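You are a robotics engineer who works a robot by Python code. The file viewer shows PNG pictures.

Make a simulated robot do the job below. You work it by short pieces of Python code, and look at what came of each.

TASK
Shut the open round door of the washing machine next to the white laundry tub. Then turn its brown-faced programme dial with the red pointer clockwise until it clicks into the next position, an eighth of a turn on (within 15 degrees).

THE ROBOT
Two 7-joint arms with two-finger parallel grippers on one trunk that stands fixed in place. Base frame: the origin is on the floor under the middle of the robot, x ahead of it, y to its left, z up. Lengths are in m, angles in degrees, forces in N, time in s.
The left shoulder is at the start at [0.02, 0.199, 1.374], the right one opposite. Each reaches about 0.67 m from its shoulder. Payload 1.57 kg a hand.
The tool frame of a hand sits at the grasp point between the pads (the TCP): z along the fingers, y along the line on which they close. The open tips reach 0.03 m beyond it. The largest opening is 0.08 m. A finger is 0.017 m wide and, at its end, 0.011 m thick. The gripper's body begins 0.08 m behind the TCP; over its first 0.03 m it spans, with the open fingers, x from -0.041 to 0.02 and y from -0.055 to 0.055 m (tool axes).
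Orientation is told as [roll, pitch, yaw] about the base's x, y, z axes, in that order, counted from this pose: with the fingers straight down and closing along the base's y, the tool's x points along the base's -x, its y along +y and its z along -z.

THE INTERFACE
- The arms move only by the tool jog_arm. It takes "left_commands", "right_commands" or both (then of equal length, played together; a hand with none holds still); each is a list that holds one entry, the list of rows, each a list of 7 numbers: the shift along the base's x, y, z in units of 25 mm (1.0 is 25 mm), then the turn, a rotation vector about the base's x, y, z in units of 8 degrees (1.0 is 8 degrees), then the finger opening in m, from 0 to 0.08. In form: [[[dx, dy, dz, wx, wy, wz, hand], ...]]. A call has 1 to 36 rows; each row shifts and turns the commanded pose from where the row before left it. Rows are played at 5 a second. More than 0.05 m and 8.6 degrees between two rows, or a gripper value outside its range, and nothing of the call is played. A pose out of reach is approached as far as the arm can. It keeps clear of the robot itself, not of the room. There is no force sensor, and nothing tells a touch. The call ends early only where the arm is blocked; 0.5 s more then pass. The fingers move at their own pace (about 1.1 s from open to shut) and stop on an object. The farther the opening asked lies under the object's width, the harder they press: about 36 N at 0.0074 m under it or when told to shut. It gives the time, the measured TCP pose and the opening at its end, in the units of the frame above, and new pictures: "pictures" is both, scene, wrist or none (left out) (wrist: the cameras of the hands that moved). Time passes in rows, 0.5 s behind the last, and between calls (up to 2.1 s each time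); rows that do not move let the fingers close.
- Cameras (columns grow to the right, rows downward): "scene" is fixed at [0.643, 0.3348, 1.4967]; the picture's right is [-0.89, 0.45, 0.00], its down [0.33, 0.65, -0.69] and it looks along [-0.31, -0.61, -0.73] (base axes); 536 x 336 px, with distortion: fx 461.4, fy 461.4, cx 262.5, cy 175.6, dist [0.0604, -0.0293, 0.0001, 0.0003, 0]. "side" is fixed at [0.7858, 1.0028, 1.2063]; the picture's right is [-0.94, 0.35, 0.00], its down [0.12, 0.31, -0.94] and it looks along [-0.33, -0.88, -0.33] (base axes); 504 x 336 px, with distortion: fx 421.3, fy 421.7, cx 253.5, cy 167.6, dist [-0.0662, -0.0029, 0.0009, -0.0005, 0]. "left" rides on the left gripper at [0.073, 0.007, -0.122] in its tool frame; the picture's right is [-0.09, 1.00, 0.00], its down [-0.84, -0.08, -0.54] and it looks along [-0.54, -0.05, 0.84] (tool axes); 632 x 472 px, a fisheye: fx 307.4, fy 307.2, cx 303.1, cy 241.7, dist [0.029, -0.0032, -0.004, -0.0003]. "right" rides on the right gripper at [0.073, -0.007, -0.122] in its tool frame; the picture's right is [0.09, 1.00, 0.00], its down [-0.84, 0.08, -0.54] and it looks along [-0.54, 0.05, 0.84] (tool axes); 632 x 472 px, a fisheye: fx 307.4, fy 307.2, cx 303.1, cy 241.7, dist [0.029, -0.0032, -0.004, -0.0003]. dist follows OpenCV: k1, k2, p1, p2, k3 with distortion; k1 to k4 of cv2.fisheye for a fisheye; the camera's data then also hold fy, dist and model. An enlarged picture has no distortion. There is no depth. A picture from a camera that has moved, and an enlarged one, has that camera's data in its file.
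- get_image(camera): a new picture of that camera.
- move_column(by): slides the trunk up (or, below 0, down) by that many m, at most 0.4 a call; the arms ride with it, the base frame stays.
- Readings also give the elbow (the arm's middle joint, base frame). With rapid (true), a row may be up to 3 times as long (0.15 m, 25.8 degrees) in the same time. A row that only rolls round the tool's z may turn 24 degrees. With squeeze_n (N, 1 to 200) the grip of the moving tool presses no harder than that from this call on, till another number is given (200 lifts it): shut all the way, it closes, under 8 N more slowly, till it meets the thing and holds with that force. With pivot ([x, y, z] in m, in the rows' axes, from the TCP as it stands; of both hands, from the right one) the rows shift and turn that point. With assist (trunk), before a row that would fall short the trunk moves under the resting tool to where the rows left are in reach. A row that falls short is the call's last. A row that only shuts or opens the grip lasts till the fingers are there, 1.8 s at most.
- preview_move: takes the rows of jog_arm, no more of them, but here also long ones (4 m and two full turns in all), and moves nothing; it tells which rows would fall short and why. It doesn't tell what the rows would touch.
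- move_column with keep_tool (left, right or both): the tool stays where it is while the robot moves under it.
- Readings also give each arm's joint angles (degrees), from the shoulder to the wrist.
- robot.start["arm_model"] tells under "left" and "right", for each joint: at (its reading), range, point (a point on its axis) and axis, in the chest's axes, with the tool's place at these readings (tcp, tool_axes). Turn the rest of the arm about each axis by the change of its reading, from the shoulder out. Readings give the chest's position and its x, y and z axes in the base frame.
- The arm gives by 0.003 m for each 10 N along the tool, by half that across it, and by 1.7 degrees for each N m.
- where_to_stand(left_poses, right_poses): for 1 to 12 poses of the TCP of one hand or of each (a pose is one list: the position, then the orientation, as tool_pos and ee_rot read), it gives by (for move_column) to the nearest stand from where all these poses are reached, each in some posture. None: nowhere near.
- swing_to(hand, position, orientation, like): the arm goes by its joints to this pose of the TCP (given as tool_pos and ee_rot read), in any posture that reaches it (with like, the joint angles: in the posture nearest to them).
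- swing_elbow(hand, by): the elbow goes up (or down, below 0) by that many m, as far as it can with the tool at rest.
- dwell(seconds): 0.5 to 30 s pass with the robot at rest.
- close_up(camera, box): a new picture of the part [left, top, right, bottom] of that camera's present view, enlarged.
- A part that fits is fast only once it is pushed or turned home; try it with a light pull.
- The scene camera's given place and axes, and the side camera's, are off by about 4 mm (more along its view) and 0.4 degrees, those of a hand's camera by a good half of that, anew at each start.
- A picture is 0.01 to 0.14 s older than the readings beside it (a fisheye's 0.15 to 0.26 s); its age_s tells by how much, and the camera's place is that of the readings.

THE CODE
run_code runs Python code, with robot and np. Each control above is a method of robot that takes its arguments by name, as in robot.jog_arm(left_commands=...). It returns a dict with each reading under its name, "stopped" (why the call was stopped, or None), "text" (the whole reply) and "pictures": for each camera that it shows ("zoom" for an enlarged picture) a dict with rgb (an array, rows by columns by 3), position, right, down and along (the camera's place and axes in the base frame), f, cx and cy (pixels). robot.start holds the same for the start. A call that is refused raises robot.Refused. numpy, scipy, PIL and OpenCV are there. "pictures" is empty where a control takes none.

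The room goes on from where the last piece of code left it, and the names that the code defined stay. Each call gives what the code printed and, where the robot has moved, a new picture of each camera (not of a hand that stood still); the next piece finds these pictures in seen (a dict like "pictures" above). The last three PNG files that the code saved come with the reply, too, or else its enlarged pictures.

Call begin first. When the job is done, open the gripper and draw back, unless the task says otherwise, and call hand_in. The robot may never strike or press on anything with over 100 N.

Request:
begin()

```text
The code runs in /workdir/runs/start0.
time: 0.0
left_tool_pos: [0.3981, 0.295, 1.0157]
left_ee_rot: [0.0, 0.0, 0.0]
left_grip_width: 0.08
left_joint angles: [47.1, 38.0, -46.2, 65.1, 55.0, -87.7, 14.9]
left_elbow: [0.178, 0.3334, 1.2507]
right_tool_pos: [0.2344, -0.2588, 0.9965]
right_ee_rot: [-0.1, -0.1, 0.1]
right_grip_width: 0.0797
right_joint angles: [-3.0, 43.1, -15.8, 119.3, 40.5, -98.7, 30.8]
right_elbow: [0.0353, -0.3556, 1.1928]
trunk travel left (down, up): [-0.749, 0.491]
chest position: [0.0005, -0.0002, 1.3742]
chest axes: [[1.0, 0.0, 0.0], [0.0, 1.0, 0.0], [0.0, 0.0, 1.0]]
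at 0 s; pictures: scene, right, left, side
```

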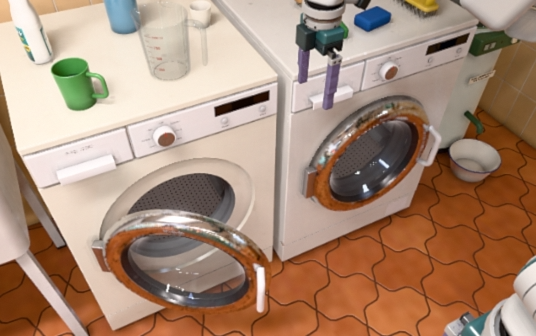

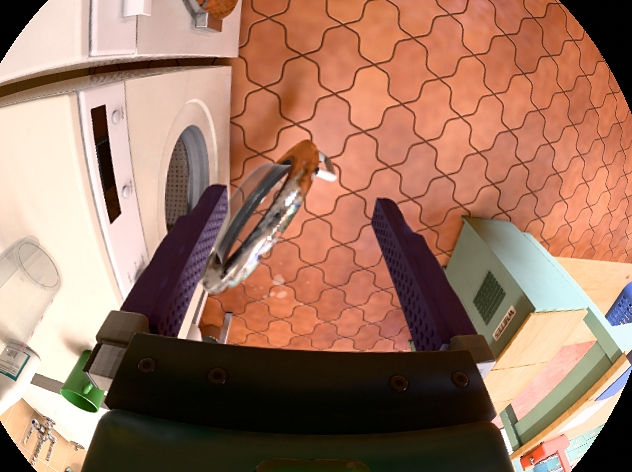

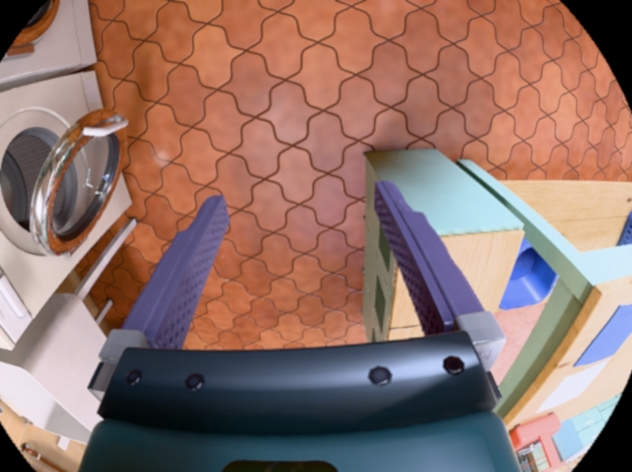

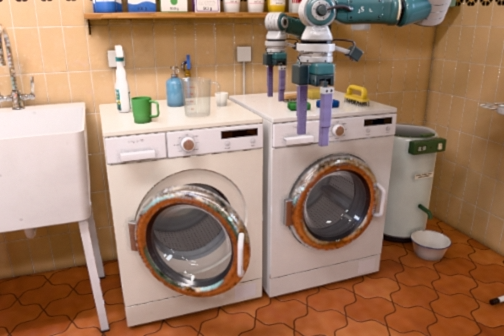

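```python
import json
print({k:(v if k not in('pictures',) else list(v)) for k,v in robot.start.items()})
for k,p in robot.start['pictures'].items():
    print(k,{a:b for a,b in p.items() if a!='rgb'})
z1=robot.close_up(camera='scene',box=[70,140,300,330])
z2=robot.close_up(camera='scene',box=[120,100,210,170])
z3=robot.close_up(camera='side',box=[100,110,280,330])
print({a:b for a,b in z1['pictures']['zoom'].items() if a!='rgb'}, z1['pictures']['zoom']['rgb'].shape)
```

```text
{'stopped': None, 'text': 'time: 0.0\nleft_tool_pos: [0.3981, 0.295, 1.0157]\nleft_ee_rot: [0.0, 0.0, 0.0]\nleft_grip_width: 0.08\nleft_joint angles: [47.1, 38.0, -46.2, 65.1, 55.0, -87.7, 14.9]\nleft_elbow: [0.178, 0.3334, 1.2507]\nright_tool_pos: [0.2344, -0.2588, 0.9965]\nright_ee_rot: [-0.1, -0.1, 0.1]\nright_grip_width: 0.0797\nright_joint angles: [-3.0, 43.1, -15.8, 119.3, 40.5, -98.7, 30.8]\nright_elbow: [0.0353, -0.3556, 1.1928]\ntrunk travel left (down, up): [-0.749, 0.491]\nchest position: [0.0005, -0.0002, 1.3742]\nchest axes: [[1.0, 0.0, 0.0], [0.0, 1.0, 0.0], [0.0, 0.0, 1.0]]', 'time': 0.0, 'left_tool_pos': [0.3981, 0.295, 1.0157], 'left_ee_rot': [0.0, 0.0, 0.0], 'left_grip_width': 0.08, 'left_joint angles': [47.1, 38.0, -46.2, 65.1, 55.0, -87.7, 14.9], 'left_elbow': [0.178, 0.3334, 1.2507], 'right_tool_pos': [0.2344, -0.2588, 0.9965], 'right_ee_rot': [-0.1, -0.1, 0.1], 'right_grip_width': 0.0797, 'right_joint angles': [-3.0, 43.1, -15.8, 119.3, 40.5, -98.7, 30.8], 'right_elbow': [0.0353, -0.3556, 1.1928], 'trunk travel left (down, up)': [-0.749, 0.491], 'chest position': [0.0005, -0.0002, 1.3742], 'chest axes': [[1.0, 0.0, 0.0], [0.0, 1.0, 0.0], [0.0, 0.0, 1.0]], 'pictures': ['scene', 'right', 'left', 'side'], 'arm_model': {'left': {'at': [47.08, 37.97, -46.22, 65.12, 55.01, -87.67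, 14.94], 'range': [[-66.0, 170.0], [-23.0, 147.0], [-147.0, 147.0], [2.0, 144.0], [-164.0, 164.0], [-115.0, 115.0], [-172.0, 172.0]], 'point': [[0.02, 0.1378, 0.0], [0.02, 0.1989, 0.0], [0.0614, 0.2431, -0.0385], [0.179, 0.3312, -0.1231], [0.2521, 0.3339, -0.1409], [0.3971, 0.2952, -0.147], [0.3971, 0.2952, -0.202]], 'axis': [[0.0, -1.0, 0.0], [0.681, 0.0, 0.7323], [-0.5773, -0.6152, 0.5368], [-0.1799, -0.5455, -0.8186], [-0.9654, 0.2575, 0.0406], [-0.2577, -0.9662, 0.0], [0.0, 0.0, 1.0]], 'slides': [False, False, False, False, False, False, False], 'tcp': [0.3971, 0.2952, -0.357], 'tool_axes': [[-1.0, -0.0001, 0.0], [-0.0001, 1.0, 0.0], [0.0, 0.0, -1.0]]}, 'right': {'at': [-3.02, 43.1, -15.83, 119.27, 40.46, -98.65, 30.85], 'range': [[-66.0, 170.0], [-23.0, 147.0], [-147.0, 147.0], [2.0, 144.0], [-164.0, 164.0], [-115.0, 115.0], [-172.0, 172.0]], 'point': [[0.02, -0.1378, 0.0], [0.02, -0.1989, 0.0], [0.0172, -0.248, -0.0523], [0.0357, -0.3571, -0.1806], [0.107, -0.3343, -0.1897], [0.2343, -0.2581, -0.1672], [0.2343, -0.2581, -0.2222]], 'axis': [[0.0, -1.0, 0.0], [-0.9986, 0.0, 0.0526], [-0.0384, -0.6832, -0.7292], [0.3069, -0.7025, 0.6421], [0.8483, 0.5078, 0.1501], [0.5136, -0.8581, 0.0006], [0.0, -0.0007, -1.0]], 'slides': [False, False, False, False, False, False, False], 'tcp': [0.2343, -0.2582, -0.3772], 'tool_axes': [[-1.0, -0.0009, 0.0], [-0.0009, 1.0, -0.0007], [0.0, -0.0007, -1.0]]}}}
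scene {'position': array([0.643 , 0.3348, 1.4967]), 'right': array([-0.8907,  0.4546,  0.    ]), 'down': array([ 0.3306,  0.6478, -0.6863]), 'along': array([-0.312 , -0.6113, -0.7273]), 'f': 461.4, 'cx': 262.5, 'cy': 175.6, 'fy': 461.4, 'dist': array([ 0.0604, -0.0293,  0.0001,  0.0003,  0.    ]), 'model': 'radial', 'age_s': 0.075}
right {'position': array([ 0.1622, -0.2645,  1.1186]), 'right': array([-9.350e-02,  9.957e-01,  2.000e-04]), 'down': array([0.8366, 0.0785, 0.5422]), 'along': array([ 0.5398,  0.0509, -0.8403]), 'f': 307.4, 'cx': 303.1, 'cy': 241.7, 'fy': 307.2, 'dist': array([ 0.029 , -0.0032, -0.004 , -0.0003]), 'model': 'fisheye', 'age_s': 0.202}
left {'position': array([0.3256, 0.302 , 1.1383]), 'right': array([9.070e-02, 9.959e-01, 3.000e-04]), 'down': array([ 0.837 , -0.0763,  0.5418]), 'along': array([ 0.5396, -0.0489, -0.8405]), 'f': 307.4, 'cx': 303.1, 'cy': 241.7, 'fy': 307.2, 'dist': array([ 0.029 , -0.0032, -0.004 , -0.0003]), 'model': 'fisheye', 'age_s': 0.168}
side {'position': array([0.7858, 1.0028, 1.2063]), 'right': array([-0.9356,  0.353 ,  0.    ]), 'down': array([ 0.1159,  0.3073, -0.9445]), 'along': array([-0.3334, -0.8837, -0.3284]), 'f': 421.3, 'cx': 253.5, 'cy': 167.6, 'fy': 421.7, 'dist': array([-0.0662, -0.0029,  0.0009, -0.0005,  0.    ]), 'model': 'radial', 'age_s': 0.098}
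{'position': array([0.643 , 0.3348, 1.4967]), 'right': array([-0.8907,  0.4546,  0.    ]), 'down': array([ 0.3306,  0.6478, -0.6863]), 'along': array([-0.312 , -0.6113, -0.7273]), 'f': 810.4, 'cx': 402.5, 'cy': 62.4, 'age_s': 0.075} (332, 536, 3)
at 0 s; pictures: 002_zoom.png, 003_zoom.png, 004_zoom.png
```

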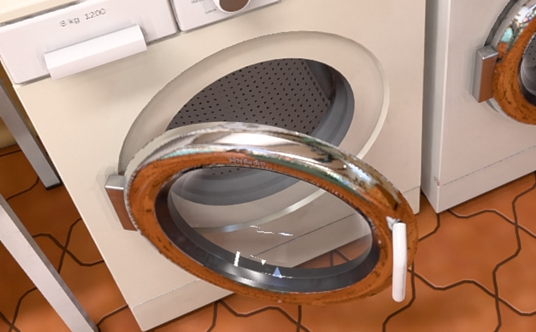

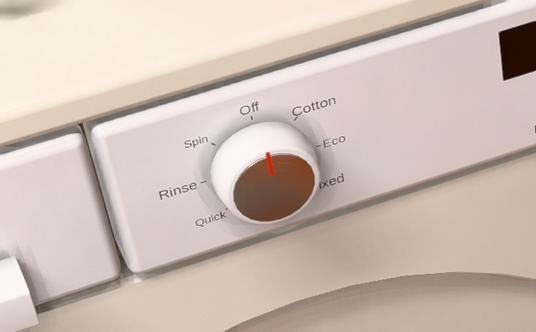

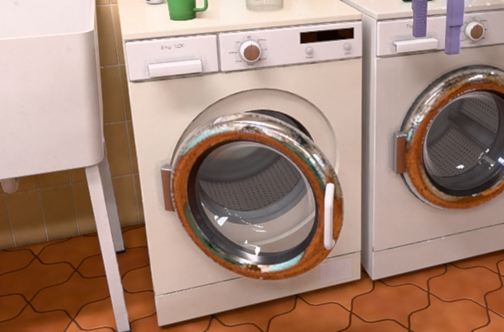

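```python
import cv2
from PIL import Image
from scipy.spatial.transform import Rotation as Rot
from scipy.optimize import least_squares
np.set_printoptions(precision=4,suppress=True)
def camR(p): return np.array([p['right'],p['down'],p['along']],float)
def Kof(p): return np.array([[p['f'],0,p['cx']],[0,p.get('fy',p['f']),p['cy']],[0,0,1.]])
def ray(p,u,v):
    pt=np.array([[[u,v]]],float)
    if p.get('model')=='fisheye':
        x=(u-p['cx'])/p['f']; y=(v-p['cy'])/p['fy']; td=np.hypot(x,y); k=p['dist']; t=td
        for i in range(30):
            t=td/(1+k[0]*t**2+k[1]*t**4+k[2]*t**6+k[3]*t**8)
        d=np.array([np.sin(t)*x/max(td,1e-9),np.sin(t)*y/max(td,1e-9),np.cos(t)])
    else:
        n=cv2.undistortPoints(pt,Kof(p),np.array(p['dist'],float) if 'dist' in p else None)[0,0]
        d=np.array([n[0],n[1],1.])
    d=camR(p).T@d
    return np.array(p['position'],float),d/np.linalg.norm(d)
def proj(p,X):
    X=np.atleast_2d(np.array(X,float)); c=(X-p['position'])@camR(p).T
    if p.get('model')=='fisheye':
        r=np.hypot(c[:,0],c[:,1]); t=np.arctan2(r,c[:,2]); k=p['dist']
        td=t*(1+k[0]*t**2+k[1]*t**4+k[2]*t**6+k[3]*t**8)
        return np.stack([p['cx']+p['f']*td*c[:,0]/r,p['cy']+p['fy']*td*c[:,1]/r],1)
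    return cv2.projectPoints(c,np.zeros(3),np.zeros(3),Kof(p),np.array(p['dist'],float) if 'dist' in p else None)[0][:,0]
def tri(*obs):
    A=np.zeros((3,3));b=np.zeros(3);rs=[]
    for p,u,v in obs:
        o,d=ray(p,u,v);M=np.eye(3)-np.outer(d,d);A+=M;b+=M@o;rs.append((o,M))
    X=np.linalg.solve(A,b)
    return X,[round(float(np.linalg.norm(M@(X-o))),4) for o,M in rs]
def onplane(p,u,v,n,c):
    o,d=ray(p,u,v);n=np.array(n,float);return o+d*(c-n@o)/(n@d)
def big(p,name,box=None,s=2,pts=None,grid=True):
    im=p['rgb']
    if box is None: box=[0,0,im.shape[1],im.shape[0]]
    c=im[box[1]:box[3],box[0]:box[2]]
    c=cv2.resize(c,None,fx=s,fy=s,interpolation=cv2.INTER_CUBIC).copy()
    if grid:
        st=20 if s>=3 else 50
        for u in range((box[0]//st+1)*st,box[2],st):
            x=int((u-box[0]+.5)*s);cv2.line(c,(x,0),(x,8),(0,255,255),1);cv2.putText(c,str(u),(x-10,20),0,.35,(0,0,255),1)
        for v in range((box[1]//st+1)*st,box[3],st):
            y=int((v-box[1]+.5)*s);cv2.line(c,(0,y),(8,y),(0,255,255),1);cv2.putText(c,str(v),(10,y+4),0,.35,(0,0,255),1)
    if pts is not None:
        for u,v in pts: cv2.circle(c,(int((u-box[0]+.5)*s),int((v-box[1]+.5)*s)),2,(0,255,0),-1)
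    Image.fromarray(c).save(name)
S0=robot.start['pictures']
big(S0['scene'],'a.png',s=2); big(S0['right'],'b.png',box=[60,40,360,320],s=3); big(S0['left'],'c.png',box=[0,50,200,340],s=3)
```

```text
at 0 s; pictures: a.png, b.png, c.png
```

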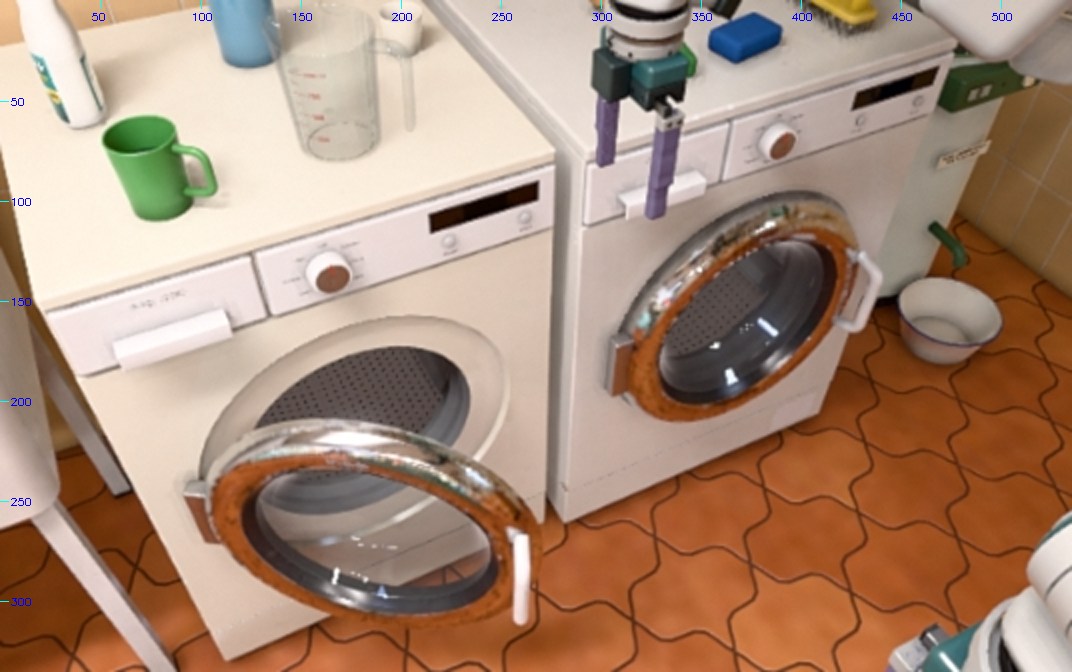

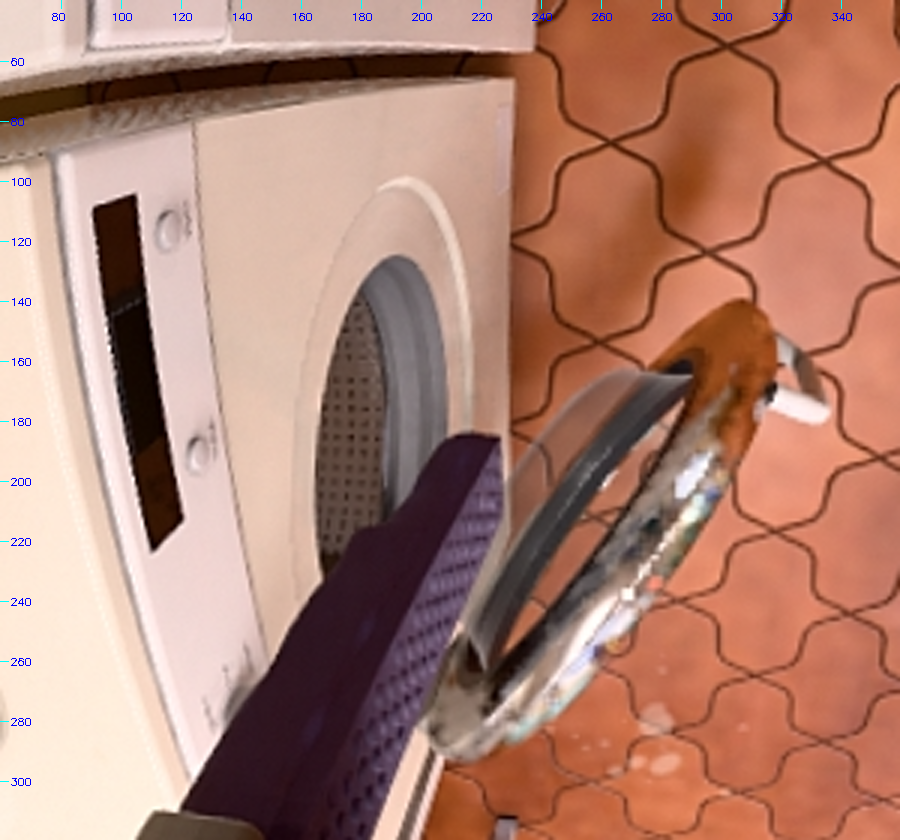

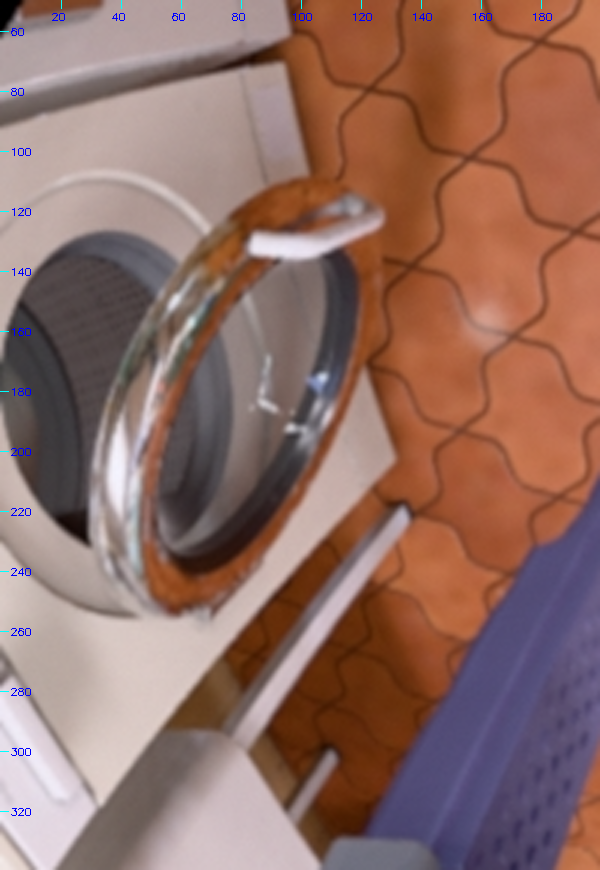

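```python
Zs=robot.close_up(camera='side',box=[100,110,280,230])['pictures']['zoom']
Zs2=robot.close_up(camera='side',box=[110,190,290,310])['pictures']['zoom']
big(S0['side'],'a.png',box=[90,90,400,336],s=3)
for n,z in (('b.png',Zs),('c.png',Zs2)): big(z,n,s=2)
```

```text
at 0 s; pictures: a.png, b.png, c.png
```

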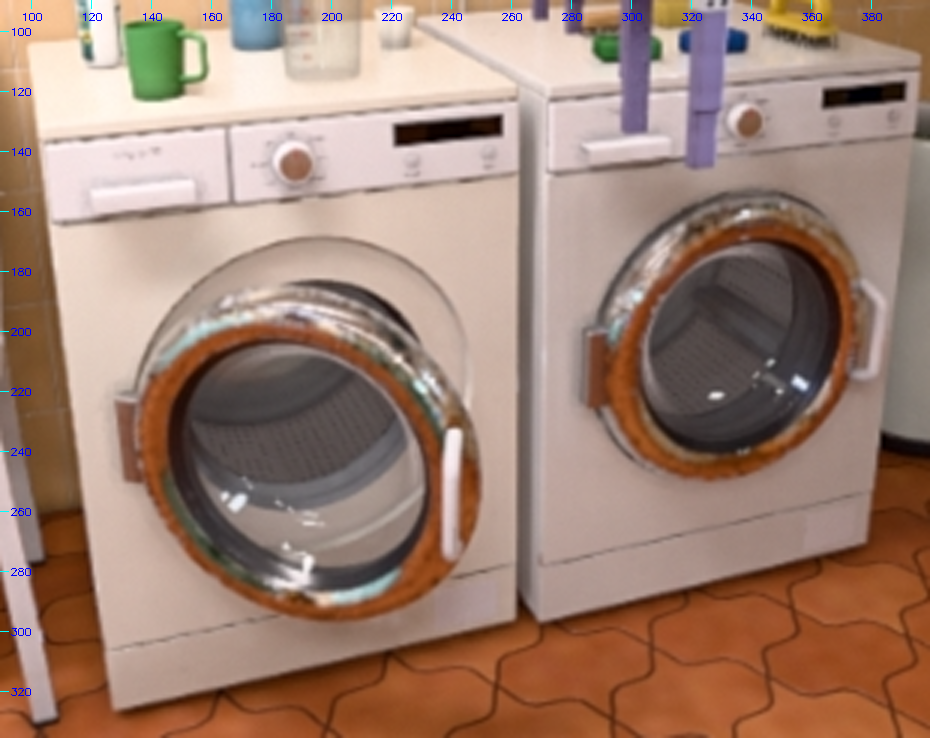

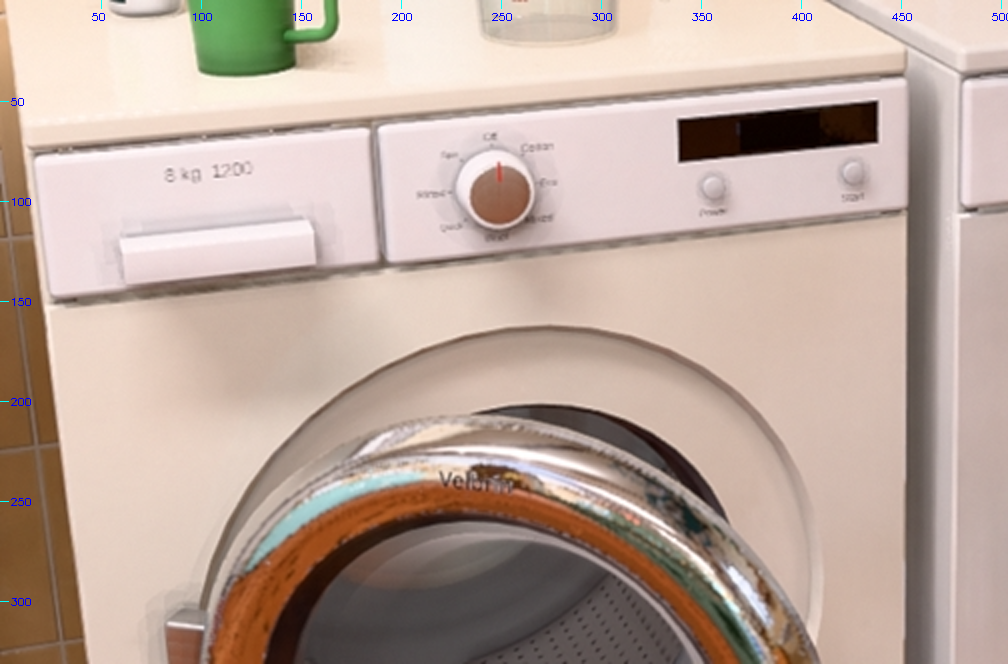

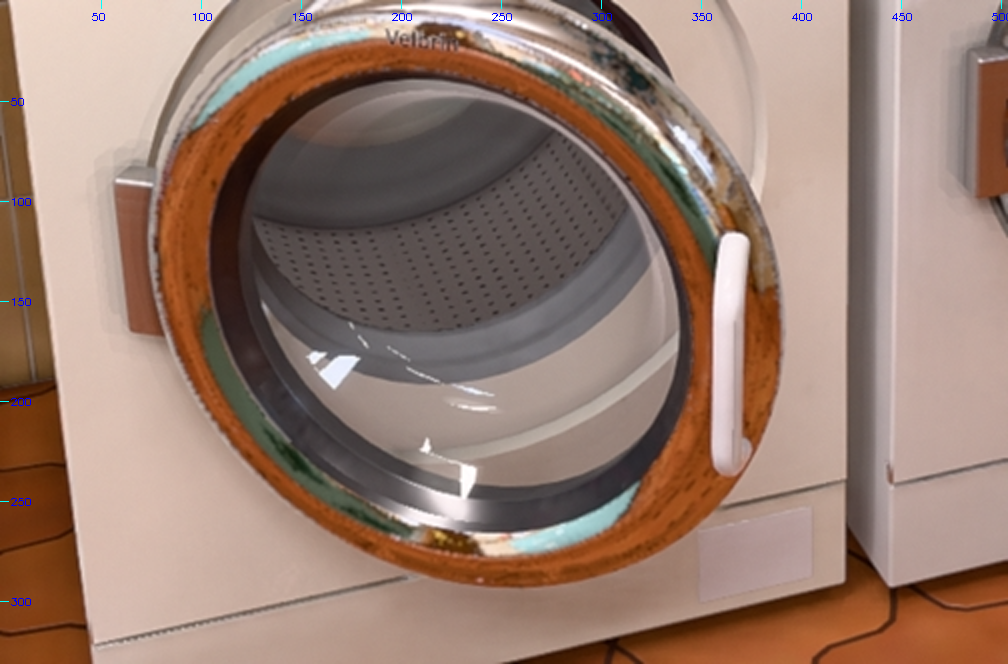

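```python
sc,sd,R0,L0=S0['scene'],S0['side'],S0['right'],S0['left']
Z1=z1['pictures']['zoom'];Z2=z2['pictures']['zoom']
print('dial',tri((Z2,274,188),(Zs,249.5,97)))
print('top-left panel',tri((sc,23.5,156),(Zs,17,77)))
print('top-right panel',tri((sc,276,82),(Zs,451,39),(R0,78,91)))
print('bottom right panel',tri((sc,276,113),(Zs,452,105),(R0,123,80)))
print('power',tri((sc,224.5,120.5),(Zs,356,93),(R0,125,191)))
print('start',tri((sc,262.5,108.5),(Zs,426,85.5),(R0,115,116)))
print('floor left',tri((sc,113,329),(sd,127.5,326),(L0,131,203)))
print('floor right',tri((sc,272,261),(sd,261,296),(R0,230.5,66),(L0,95,70.5)))
print('hinge top outer', tri((Z1,106,187),(Zs2,57,90)))
print('hinge bottom outer', tri((Z1,123,229),(Zs2,64,165)))
print('handle top', tri((Z1,399,226),(Zs2,366,120),(L0,84,130)))
print('handle bottom', tri((Z1,398,298),(Zs2,363,232),(L0,125,121)))
print('other: hinge top outer', tri((sc,305,172),(sd,285,201)))
print('other: hinge bottom outer', tri((sc,305,196),(sd,285,225)))
print('other handle top',tri((sc,437,137),(sd,383,191)))
print('other handle bottom',tri((sc,429,163),(sd,380,214)))
print('other floor left',tri((sc,282,260),(sd,269,297)))
print('other floor right',tri((sc,409,206),(sd,378,270)))
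```

```text
dial (array([ 0.4822, -0.4723,  0.7774]), [0.0023, 0.0023])
top-left panel (array([ 0.7706, -0.5057,  0.8235]), [0.0028, 0.0028])
top-right panel (array([ 0.1821, -0.5003,  0.8256]), [0.0029, 0.0013, 0.0021])
bottom right panel (array([ 0.1804, -0.5   ,  0.7273]), [0.0031, 0.001, 0.0024])
power (array([ 0.3284, -0.4939,  0.7625]), [0.003, 0.0011, 0.0029])
start (array([ 0.2235, -0.4936,  0.7627]), [0.0033, 0.0009, 0.0029])
floor left (array([ 0.774 , -0.51  ,  0.0135]), [0.0037, 0.0027, 0.0026])
floor right (array([ 0.1787, -0.5068,  0.0133]), [0.0051, 0.0022, 0.0061, 0.0036])
hinge top outer (array([ 0.7233, -0.4784,  0.4988]), [0.0028, 0.0028])
hinge bottom outer (array([ 0.7258, -0.4807,  0.382 ]), [0.0017, 0.0017])
handle top (array([ 0.3707, -0.2117,  0.5197]), [0.0018, 0.0022, 0.0019])
handle bottom (array([ 0.3885, -0.1792,  0.3808]), [0.0016, 0.0012, 0.0017])
other: hinge top outer (array([ 0.094 , -0.4597,  0.4982]), [0.0004, 0.0004])
other: hinge bottom outer (array([ 0.0899, -0.4568,  0.3882]), [0.0019, 0.0019])
other handle top (array([-0.3571, -0.4002,  0.5004]), [0.0006, 0.0006])
other handle bottom (array([-0.3481, -0.3895,  0.3956]), [0.0026, 0.0026])
other floor left (array([ 0.1429, -0.4904,  0.0131]), [0.0031, 0.0031])
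other floor right (array([-0.4408, -0.4725,  0.0314]), [0.0004, 0.0004])
at 0 s; pictures: none, as the robot has not moved
```

```python
for a,b in (((367,152),(462,216)),((436,150),(510,222)),((523,230),(588,309)),((445,235),(535,314)),((460,161),(513,224)),((591,285),(622,352))):
    print(tri((L0,*a),(R0,*b)))
big(L0,'a.png',box=[330,120,632,472],s=3); big(R0,'b.png',box=[400,180,632,472],s=3)
for p in ([0.482,-0.465,0.777],):
  for yaw in (0,10,20,30):
    for roll in (0,180):
        z=np.array([np.sin(np.radians(yaw)),-np.cos(np.radians(yaw)),0]); y=np.array([0,0,1. if roll==0 else -1]); x=np.cross(y,z)
        Rt=np.stack([x,y,z],1); Rb=np.diag([-1,1,-1.])
        e=Rot.from_matrix(Rt@Rb.T).as_euler('xyz',degrees=True)
        r=robot.where_to_stand(right_poses=[list(p)+list(e)])
        print(yaw,roll,x,e,r['text'])
```

```text
(array([ 0.6875,  0.5218, -0.0342]), [0.0064, 0.0064])
(array([ 0.6842,  0.8137, -0.0287]), [0.0038, 0.0038])
(array([0.6836, 0.8005, 0.6023]), [0.0007, 0.0007])
(array([0.7566, 0.6243, 0.5168]), [0.0173, 0.0173])
(array([ 0.8048,  1.0548, -0.2539]), [0.0033, 0.0033])
(array([0.7168, 0.8924, 0.7938]), [0.0019, 0.0019])
0 0 [ 1.  0. -0.] [ 90.   0. 180.] by: None
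0 180 [-1. -0. -0.] [-90.   0.   0.] by: None
10 0 [ 0.9848  0.1736 -0.    ] [  90.    0. -170.] by: -0.6
10 180 [-0.9848 -0.1736 -0.    ] [-90.   0.  10.] by: -0.6
20 0 [ 0.9397  0.342  -0.    ] [  90.    0. -160.] by: -0.6
20 180 [-0.9397 -0.342  -0.    ] [-90.   0.  20.] by: -0.6
30 0 [ 0.866  0.5   -0.   ] [  90.    0. -150.] by: -0.6
30 180 [-0.866 -0.5   -0.   ] [-90.   0.  30.] by: -0.6
at 0 s; pictures: scene, side, a.png, b.png
```

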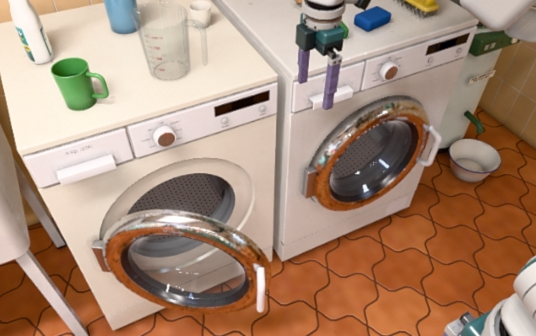

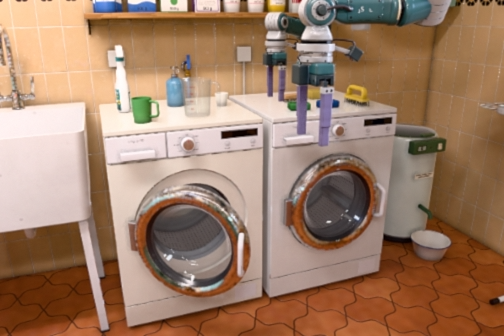

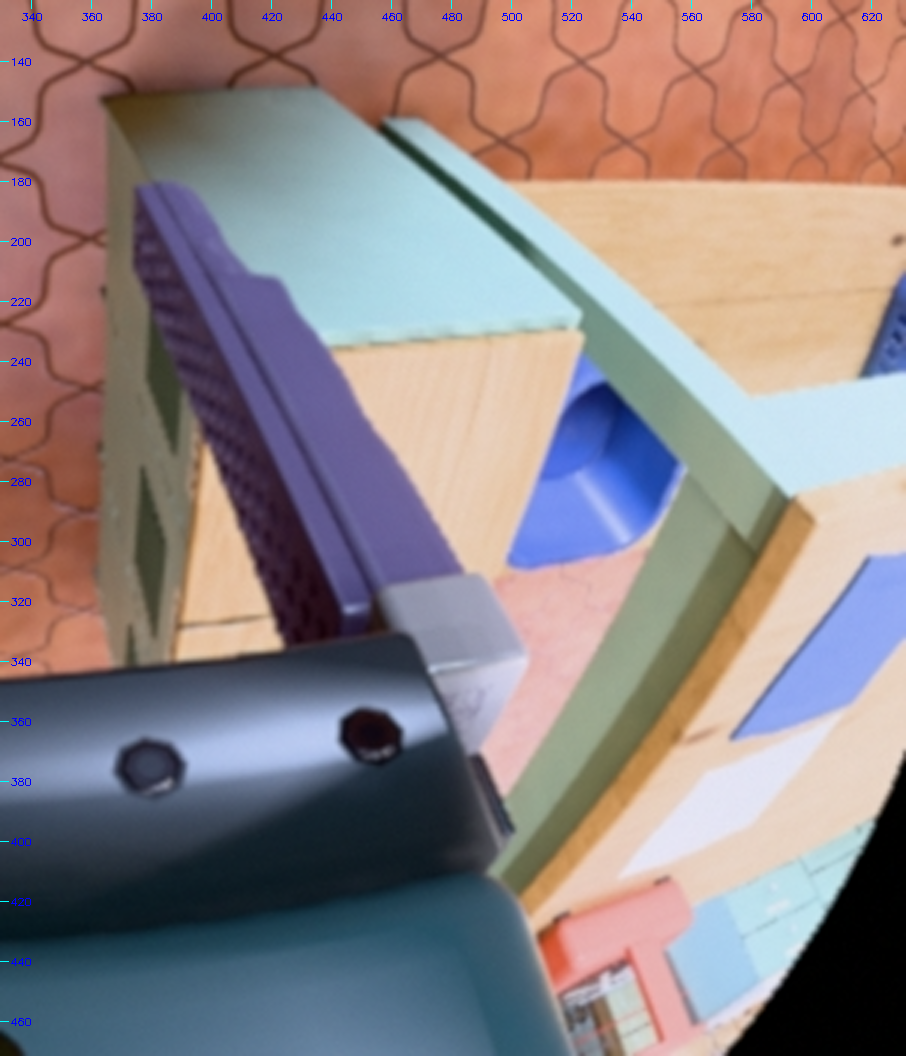

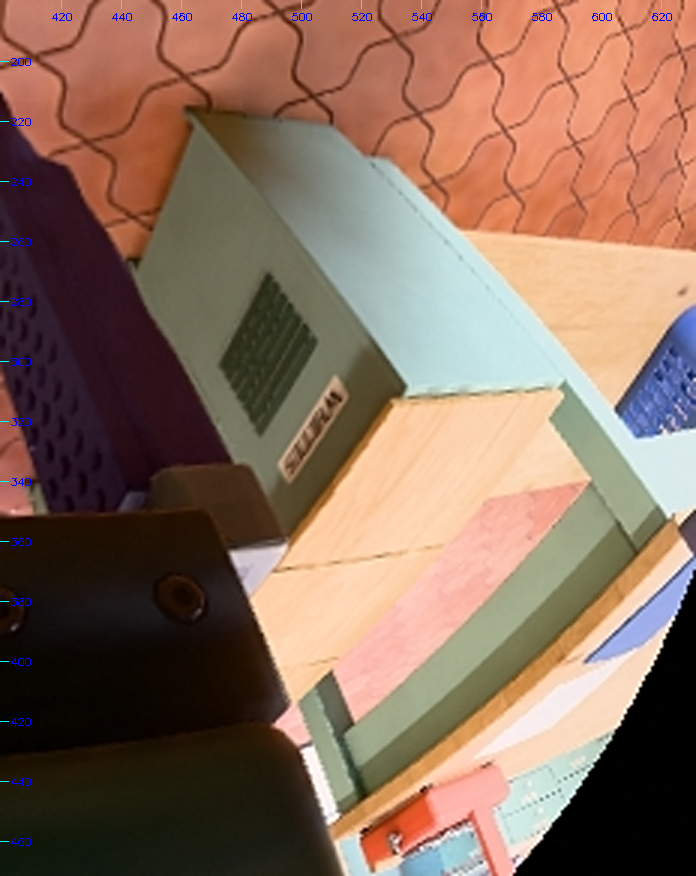

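```python
pa=np.array([(208,280),(215,200),(245,130),(300,88),(380,70),(470,80),(560,115),(630,170),(675,250),(692,340),(680,420),(640,480),(580,515),(490,532),(400,520),(320,480),(260,420),(222,350)])/2
pb=np.array([(157,205),(170,177),(210,166),(260,169),(310,184),(350,207),(378,240),(376,270),(345,288),(290,292),(240,284),(195,262),(165,232)])
def circ(c,a,r,n=360):
    t=np.linspace(0,2*np.pi,n);u=np.array([-np.cos(a),np.sin(a),0])
    return c+r*np.outer(np.cos(t),u)+r*np.outer(np.sin(t),[0,0,1])
def fitcirc(obs,x0):
    def res(x):
        out=[];n=np.array([np.sin(x[3]),np.cos(x[3]),0])
        for p,pts in obs:
            for u,v in pts:
                X=onplane(p,u,v,n,n@x[:3]);out.append(np.linalg.norm(X-x[:3])-x[4])
        return np.array(out)
    s=least_squares(res,x0);return s.x,np.std(s.fun)
x,e=fitcirc([(Zs2,pa),(Z1,pb)],[.53,-.33,.44,.6,.17]);print(x,np.degrees(x[3]),e)
ring0=x
Zh=robot.close_up(camera='scene',box=[225,235,295,325])['pictures']['zoom']
Zr=robot.close_up(camera='right',box=[190,120,360,310])['pictures']['zoom']
Zl=robot.close_up(camera='left',box=[10,90,150,270])['pictures']['zoom']
for n,z in (('a.png',Zh),('b.png',Zr),('c.png',Zl)): big(z,n,s=2,pts=proj(z,circ(x[:3],x[3],x[4],60)))
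```

```text
[ 0.5338 -0.3294  0.4404  0.6179  0.1728] 35.405200945621345 0.003432583396382077
at 0 s; pictures: a.png, b.png, c.png
```

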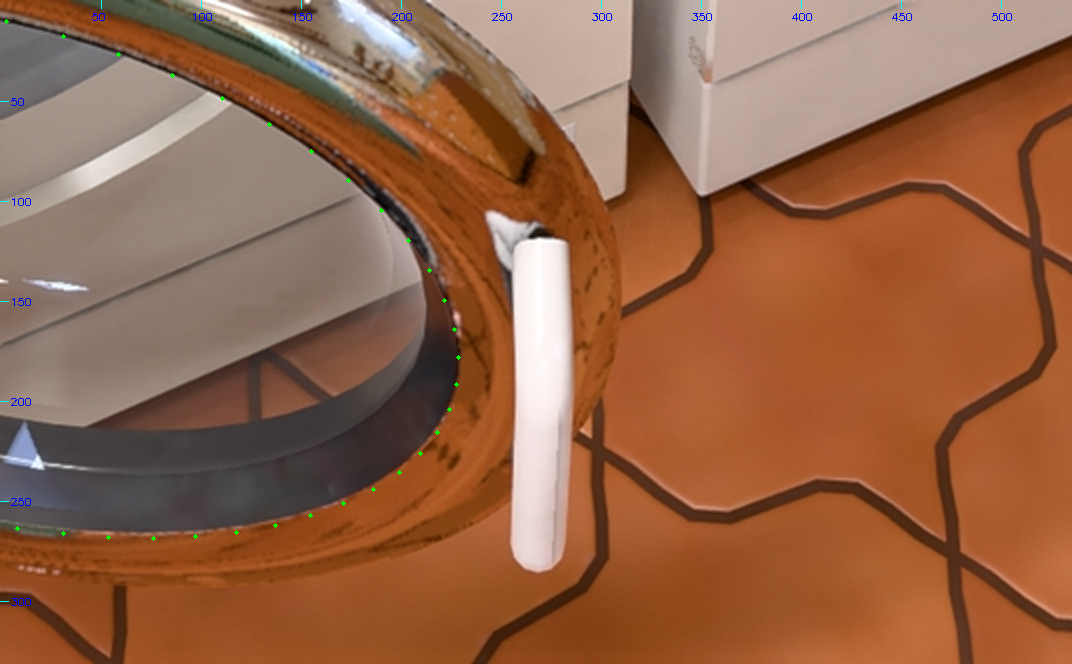

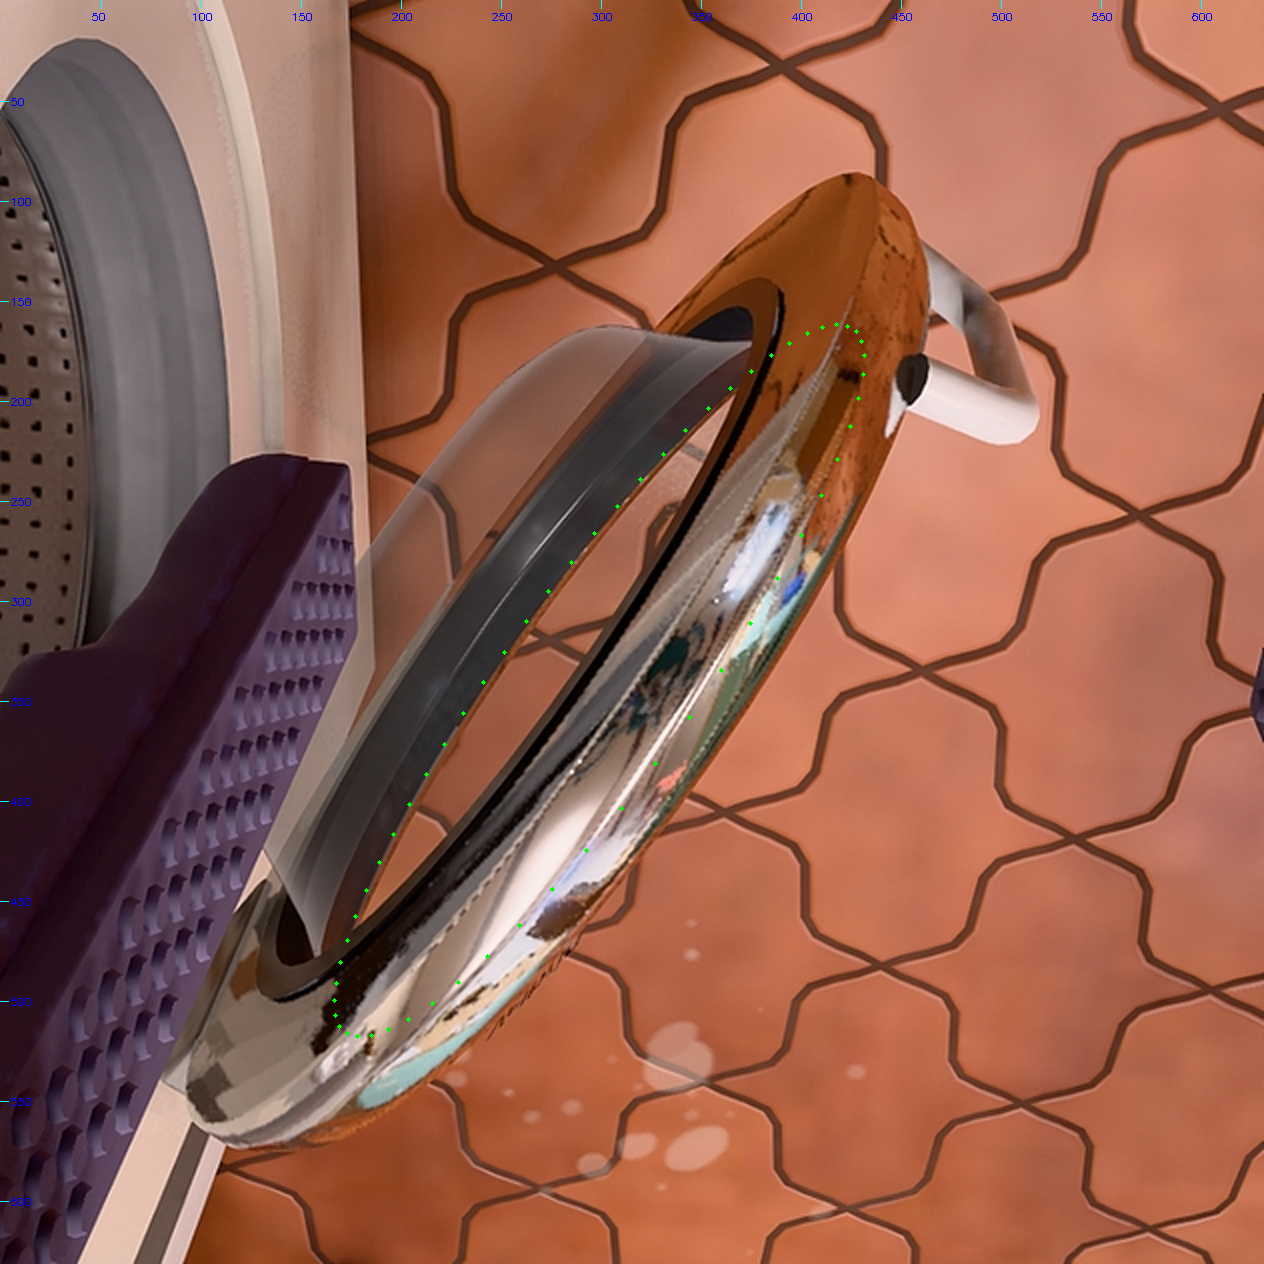

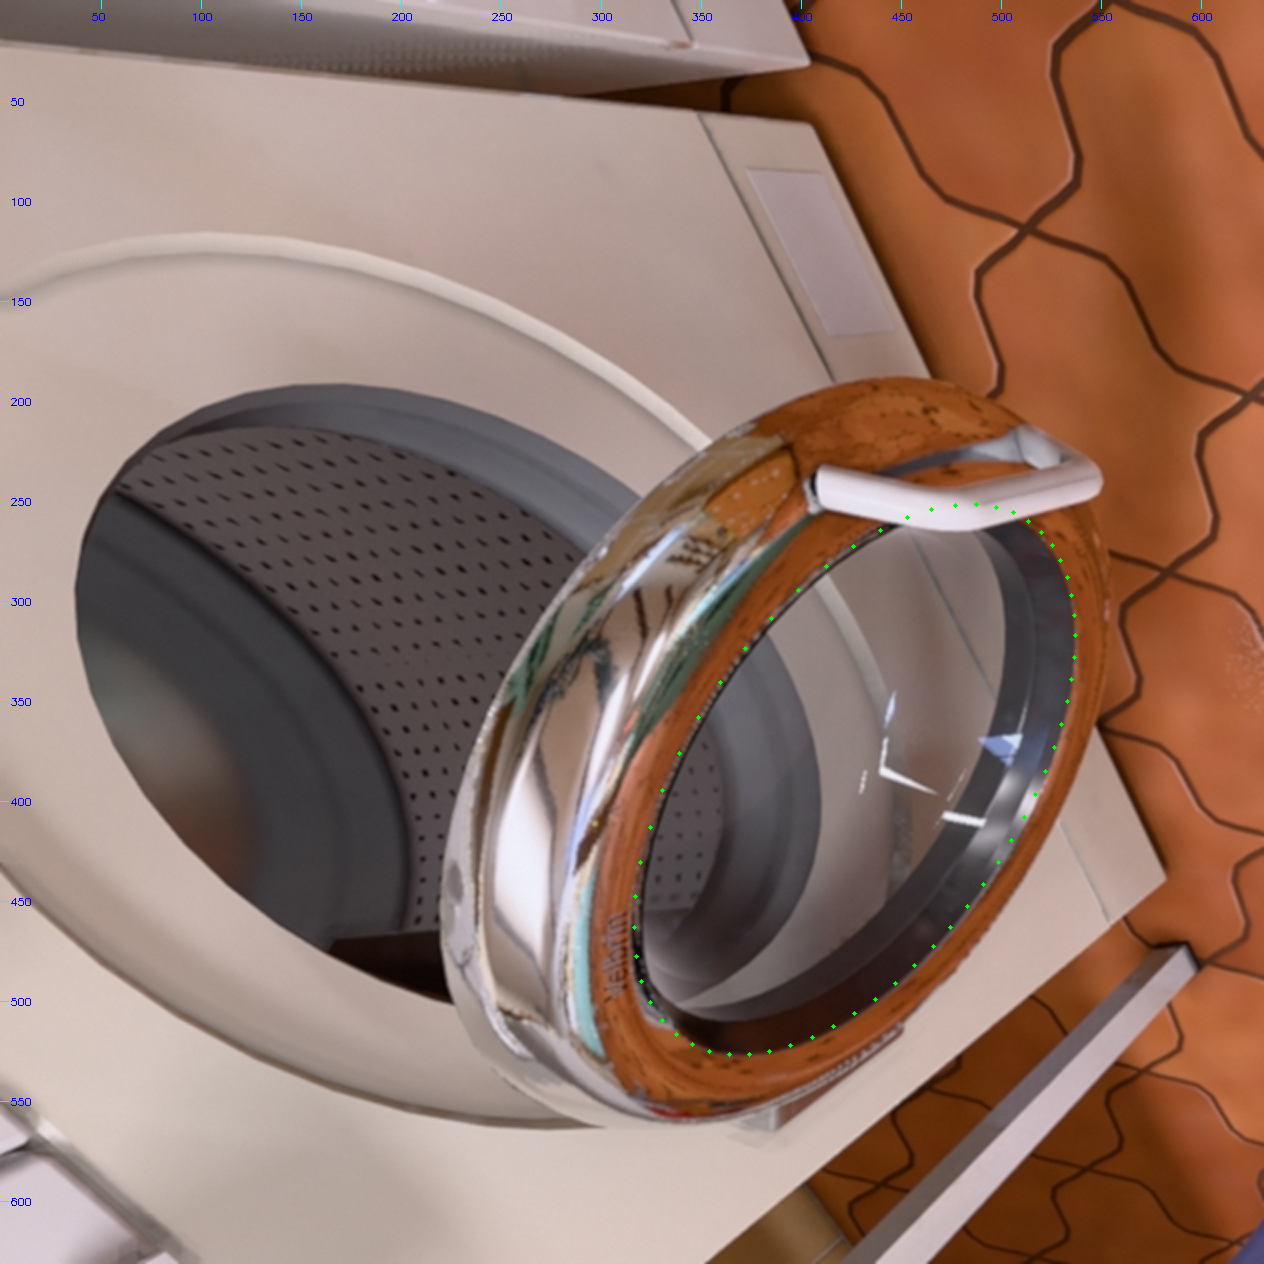

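```python
Rb=np.diag([-1,1,-1.])
def e2R(e): return Rot.from_euler('xyz',e,degrees=True).as_matrix()@Rb
def R2e(R): return Rot.from_matrix(R@Rb.T).as_euler('xyz',degrees=True)
def toolR(yaw,pitch,roll):
    # fingers along -y, yawed toward +x, pitched down; roll 0: camera on top; +90: camera on the +x side
    y_,p_=np.radians([yaw,pitch]); z=np.array([np.sin(y_)*np.cos(p_),-np.cos(y_)*np.cos(p_),-np.sin(p_)])
    x=np.array([0,0,1.])-z*z[2]; x/=np.linalg.norm(x); R=np.stack([x,np.cross(z,x),z],1)
    return Rot.from_rotvec(-z*np.radians(roll)).as_matrix()@R
print(toolR(0,0,90))
AM=robot.start['arm_model']['right']
def fk(q,chest):
    R=np.eye(3);t=np.zeros(3);pts=[]
    for i in range(7):
        p=np.array(AM['point'][i]);a=np.array(AM['axis'][i]);a=a/np.linalg.norm(a)
        pts.append(R@p+t+chest)
        Ri=Rot.from_rotvec(a*np.radians(q[i]-AM['at'][i])).as_matrix()
        t=t+R@(p-Ri@p);R=R@Ri
    return R@np.array(AM['tcp'])+t+chest,R@np.array(AM['tool_axes']).T,np.array(pts)
lo,hi=np.array(AM['range']).T
def ik(p,R,cz,q0,w=1e-4):
    ch=np.array([0,0,cz])
    def res(q):
        P,Rr,_=fk(q,ch);return np.r_[(P-p)*10,Rot.from_matrix(Rr@R.T).as_rotvec(),w*(q-q0)]
    s=least_squares(res,np.clip(q0,lo+3.1,hi-3.1),bounds=(lo+3,hi-3));P,Rr,pts=fk(s.x,ch)
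    return s.x.round(0),round(float(np.linalg.norm(s.fun[:6])),4),pts[3]
q=np.array(AM['at'])
for p,o,cz in [([.33,-.2,.9],(10,45,0),1.2),([.41,-.17,.60],(10,35,0),.85),([.41,-.22,.58],(10,25,0),.8),([.36,-.33,.58],(10,20,0),.8),([.32,-.43,.575],(10,10,0),.8),([.46,-.41,.777],(20,0,110),.8),([.482,-.465,.777],(20,0,110),.8),([.482,-.465,.777],(20,0,65),.8),([.482,-.465,.777],(20,0,-70),.8),([.482,-.465,.777],(20,0,-115),.8)]:
    q,e,el=ik(np.array(p),toolR(*o),cz,q);print(p,o,q,e,el)
```

```text
[[ 1. -0.  0.]
 [ 0.  0. -1.]
 [ 0.  1.  0.]]
[0.33, -0.2, 0.9] (10, 45, 0) [  75.   18. -108.   94.   59. -112.  -20.] 0.0001 [ 0.2452 -0.2508  1.133 ]
[0.41, -0.17, 0.6] (10, 35, 0) [  80.   -2. -110.   56.   58. -112.  -41.] 0.0001 [ 0.2529 -0.1645  0.8004]
[0.41, -0.22, 0.58] (10, 25, 0) [  88.    2. -124.   66.   65. -112.  -36.] 0.0 [ 0.2593 -0.1862  0.7782]
[0.36, -0.33, 0.58] (10, 20, 0) [  95.   24. -134.   97.   60. -112.  -23.] 0.0 [ 0.2463 -0.2807  0.8004]
[0.32, -0.43, 0.575] (10, 10, 0) [  94.   41. -144.  104.   43. -112.  -21.] 0.0316 [ 0.2119 -0.3437  0.7906]
[0.46, -0.41, 0.777] (20, 0, 110) [ 119.   30. -144.   87.   40. -103. -166.] 0.0001 [ 0.2179 -0.3058  0.8854]
[0.482, -0.465, 0.777] (20, 0, 110) [ 115.   35. -144.   76.   34.  -92. -169.] 0.0382 [ 0.2149 -0.3226  0.8678]
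[0.482, -0.465, 0.777] (20, 0, 65) [ 111.   38. -134.   75.   28.  -94. -131.] 0.0 [ 0.2122 -0.333   0.8544]
[0.482, -0.465, 0.777] (20, 0, -70) [  94.   45. -103.   75.    7.  -99.  -11.] 0.0001 [ 0.2064 -0.3508  0.8083]
[0.482, -0.465, 0.777] (20, 0, -115) [ 88.  46. -92.  75.   0. -99.  29.] 0.0 [ 0.2052 -0.3523  0.7927]
at 0 s; pictures: none, as the robot has not moved
```

```python
q=np.array([20,10,0,90,90,-90,0.])
for p,o,cz in [([.41,-.15,.60],(10,30,0),.8),([.41,-.22,.58],(10,25,0),.8),([.36,-.33,.58],(10,20,0),.8),([.32,-.43,.575],(10,15,0),.8),([.46,-.41,.777],(20,0,110),.8),([.482,-.465,.777],(20,0,110),.8),([.482,-.465,.777],(20,0,65),.8),([.482,-.465,.777],(20,0,-70),.8),([.482,-.465,.777],(20,0,-115),.8)]:
    q,e,el=ik(np.array(p),toolR(*o),cz,q);print(p,o,q,e,el)
print()
q=np.array([20,10,0,90,90,-90,0.])
for p,o,cz in [([.33,-.2,.9],(10,45,0),1.2),([.41,-.15,.60],(10,40,0),.9),([.41,-.22,.58],(10,35,0),.9),([.36,-.33,.58],(10,30,0),.9),([.32,-.43,.575],(10,25,0),.9),([.32,-.43,.575],(5,10,0),.9)]:
    q,e,el=ik(np.array(p),toolR(*o),cz,q);print(p,o,q,e,el)
```

```text
[0.41, -0.15, 0.6] (10, 30, 0) [  91.  -11. -123.   53.   74. -112.  -40.] 0.0002 [ 0.2509 -0.1322  0.7897]
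[0.41, -0.22, 0.58] (10, 25, 0) [  91.    0. -129.   66.   70. -109.  -35.] 0.0 [ 0.2595 -0.1803  0.7863]
[0.36, -0.33, 0.58] (10, 20, 0) [  97.   22. -138.   97.   64. -109.  -21.] 0.0 [ 0.2489 -0.2723  0.8095]
[0.32, -0.43, 0.575] (10, 15, 0) [  96.   43. -144.  107.   44. -110.  -22.] 0.0 [ 0.2066 -0.3508  0.799 ]
[0.46, -0.41, 0.777] (20, 0, 110) [ 119.   30. -144.   87.   40. -103. -166.] 0.0001 [ 0.2179 -0.3058  0.8854]
[0.482, -0.465, 0.777] (20, 0, 110) [ 115.   35. -144.   76.   34.  -92. -169.] 0.0382 [ 0.2149 -0.3226  0.8678]
[0.482, -0.465, 0.777] (20, 0, 65) [ 111.   38. -134.   75.   28.  -94. -131.] 0.0 [ 0.2122 -0.333   0.8544]
[0.482, -0.465, 0.777] (20, 0, -70) [  94.   45. -103.   75.    7.  -99.  -11.] 0.0001 [ 0.2064 -0.3508  0.8083]
[0.482, -0.465, 0.777] (20, 0, -115) [ 88.  46. -92.  75.   0. -99.  29.] 0.0 [ 0.2052 -0.3523  0.7927]

[0.33, -0.2, 0.9] (10, 45, 0) [  75.   18. -108.   94.   59. -112.  -20.] 0.0001 [ 0.2452 -0.2507  1.133 ]
[0.41, -0.15, 0.6] (10, 40, 0) [  73.   -9. -110.   42.   57. -103.  -43.] 0.0002 [ 0.2398 -0.1376  0.8237]
[0.41, -0.22, 0.58] (10, 35, 0) [  72.    2. -115.   51.   53. -100.  -40.] 0.0 [ 0.2443 -0.185   0.814 ]
[0.36, -0.33, 0.58] (10, 30, 0) [  75.   27. -122.   83.   47. -103.  -28.] 0.0001 [ 0.2315 -0.2894  0.8294]
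[0.32, -0.43, 0.575] (10, 25, 0) [  76.   44. -131.   91.   36.  -98.  -25.] 0.0 [ 0.1968 -0.3494  0.8366]
[0.32, -0.43, 0.575] (5, 10, 0) [  66.   31. -131.   71.   38. -106.  -23.] 0.0 [ 0.2096 -0.3051  0.7967]
at 0 s; pictures: none, as the robot has not moved
```

```python
last=robot.start
def state(r=None):
    r=r or last
    return np.array(r['right_tool_pos']),e2R(r['right_ee_rot'])
def rows_to(p0,R0_,p1,R1,g,step=.015,ang=5):
    dp=np.array(p1)-p0; w=Rot.from_matrix(R1@R0_.T).as_rotvec(degrees=True)
    n=int(max(1,np.ceil(np.linalg.norm(dp)/step),np.ceil(np.linalg.norm(w)/ang)))
    return [[*map(float,dp/n/.025),*map(float,w/n/8),float(g)] for _ in range(n)]
def path(wps,g,step=.015,ang=5):
    p,R=state();rows=[]
    for p1,R1 in wps:
        rows+=rows_to(p,R,p1,R1,g,step,ang);p,R=np.array(p1,float),R1
    return rows
def show(r):
    print({k:r[k] for k in ('time','stopped','right_tool_pos','right_ee_rot','right_grip_width','right_joint angles','right_elbow','chest position') if k in r})
def jog(rows,**kw):
    global last
    r=robot.jog_arm(right_commands=[rows],**kw);last=r;show(r)
    if r['stopped']: print(r['text'])
    return r
def prev(rows): print(robot.preview_move(right_commands=[rows])['text'])
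rows=path([([.37,-.14,1.12],toolR(15,45,0))],0.0,.02,5);print(len(rows));prev(rows)
```

```text
23
every row is in reach
at 0 s; pictures: scene, side
```

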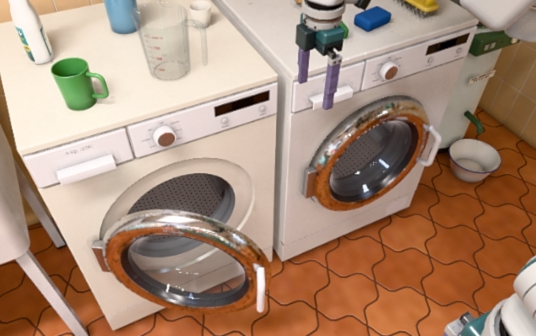

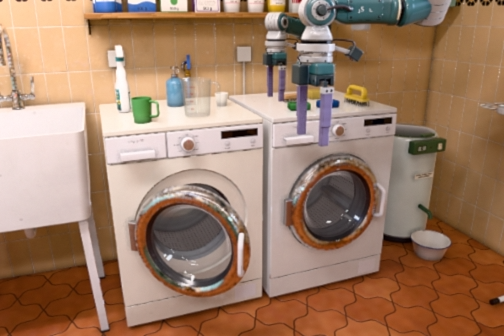

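```python
r=jog(rows); print(R2e(toolR(15,45,0)))
```

```text
{'time': 5.0, 'stopped': None, 'right_tool_pos': [0.369, -0.1382, 1.1229], 'right_ee_rot': [0.3, 45.0, 105.1], 'right_grip_width': 0.0002, 'right_joint angles': [90.5, 1.9, -116.2, 79.9, 75.2, -104.8, -26.3], 'right_elbow': [0.2612, -0.1854, 1.3639], 'chest position': [0.0005, -0.0002, 1.3737]}
[ -0.  45. 105.]
at 5 s; pictures: scene, right, side
```

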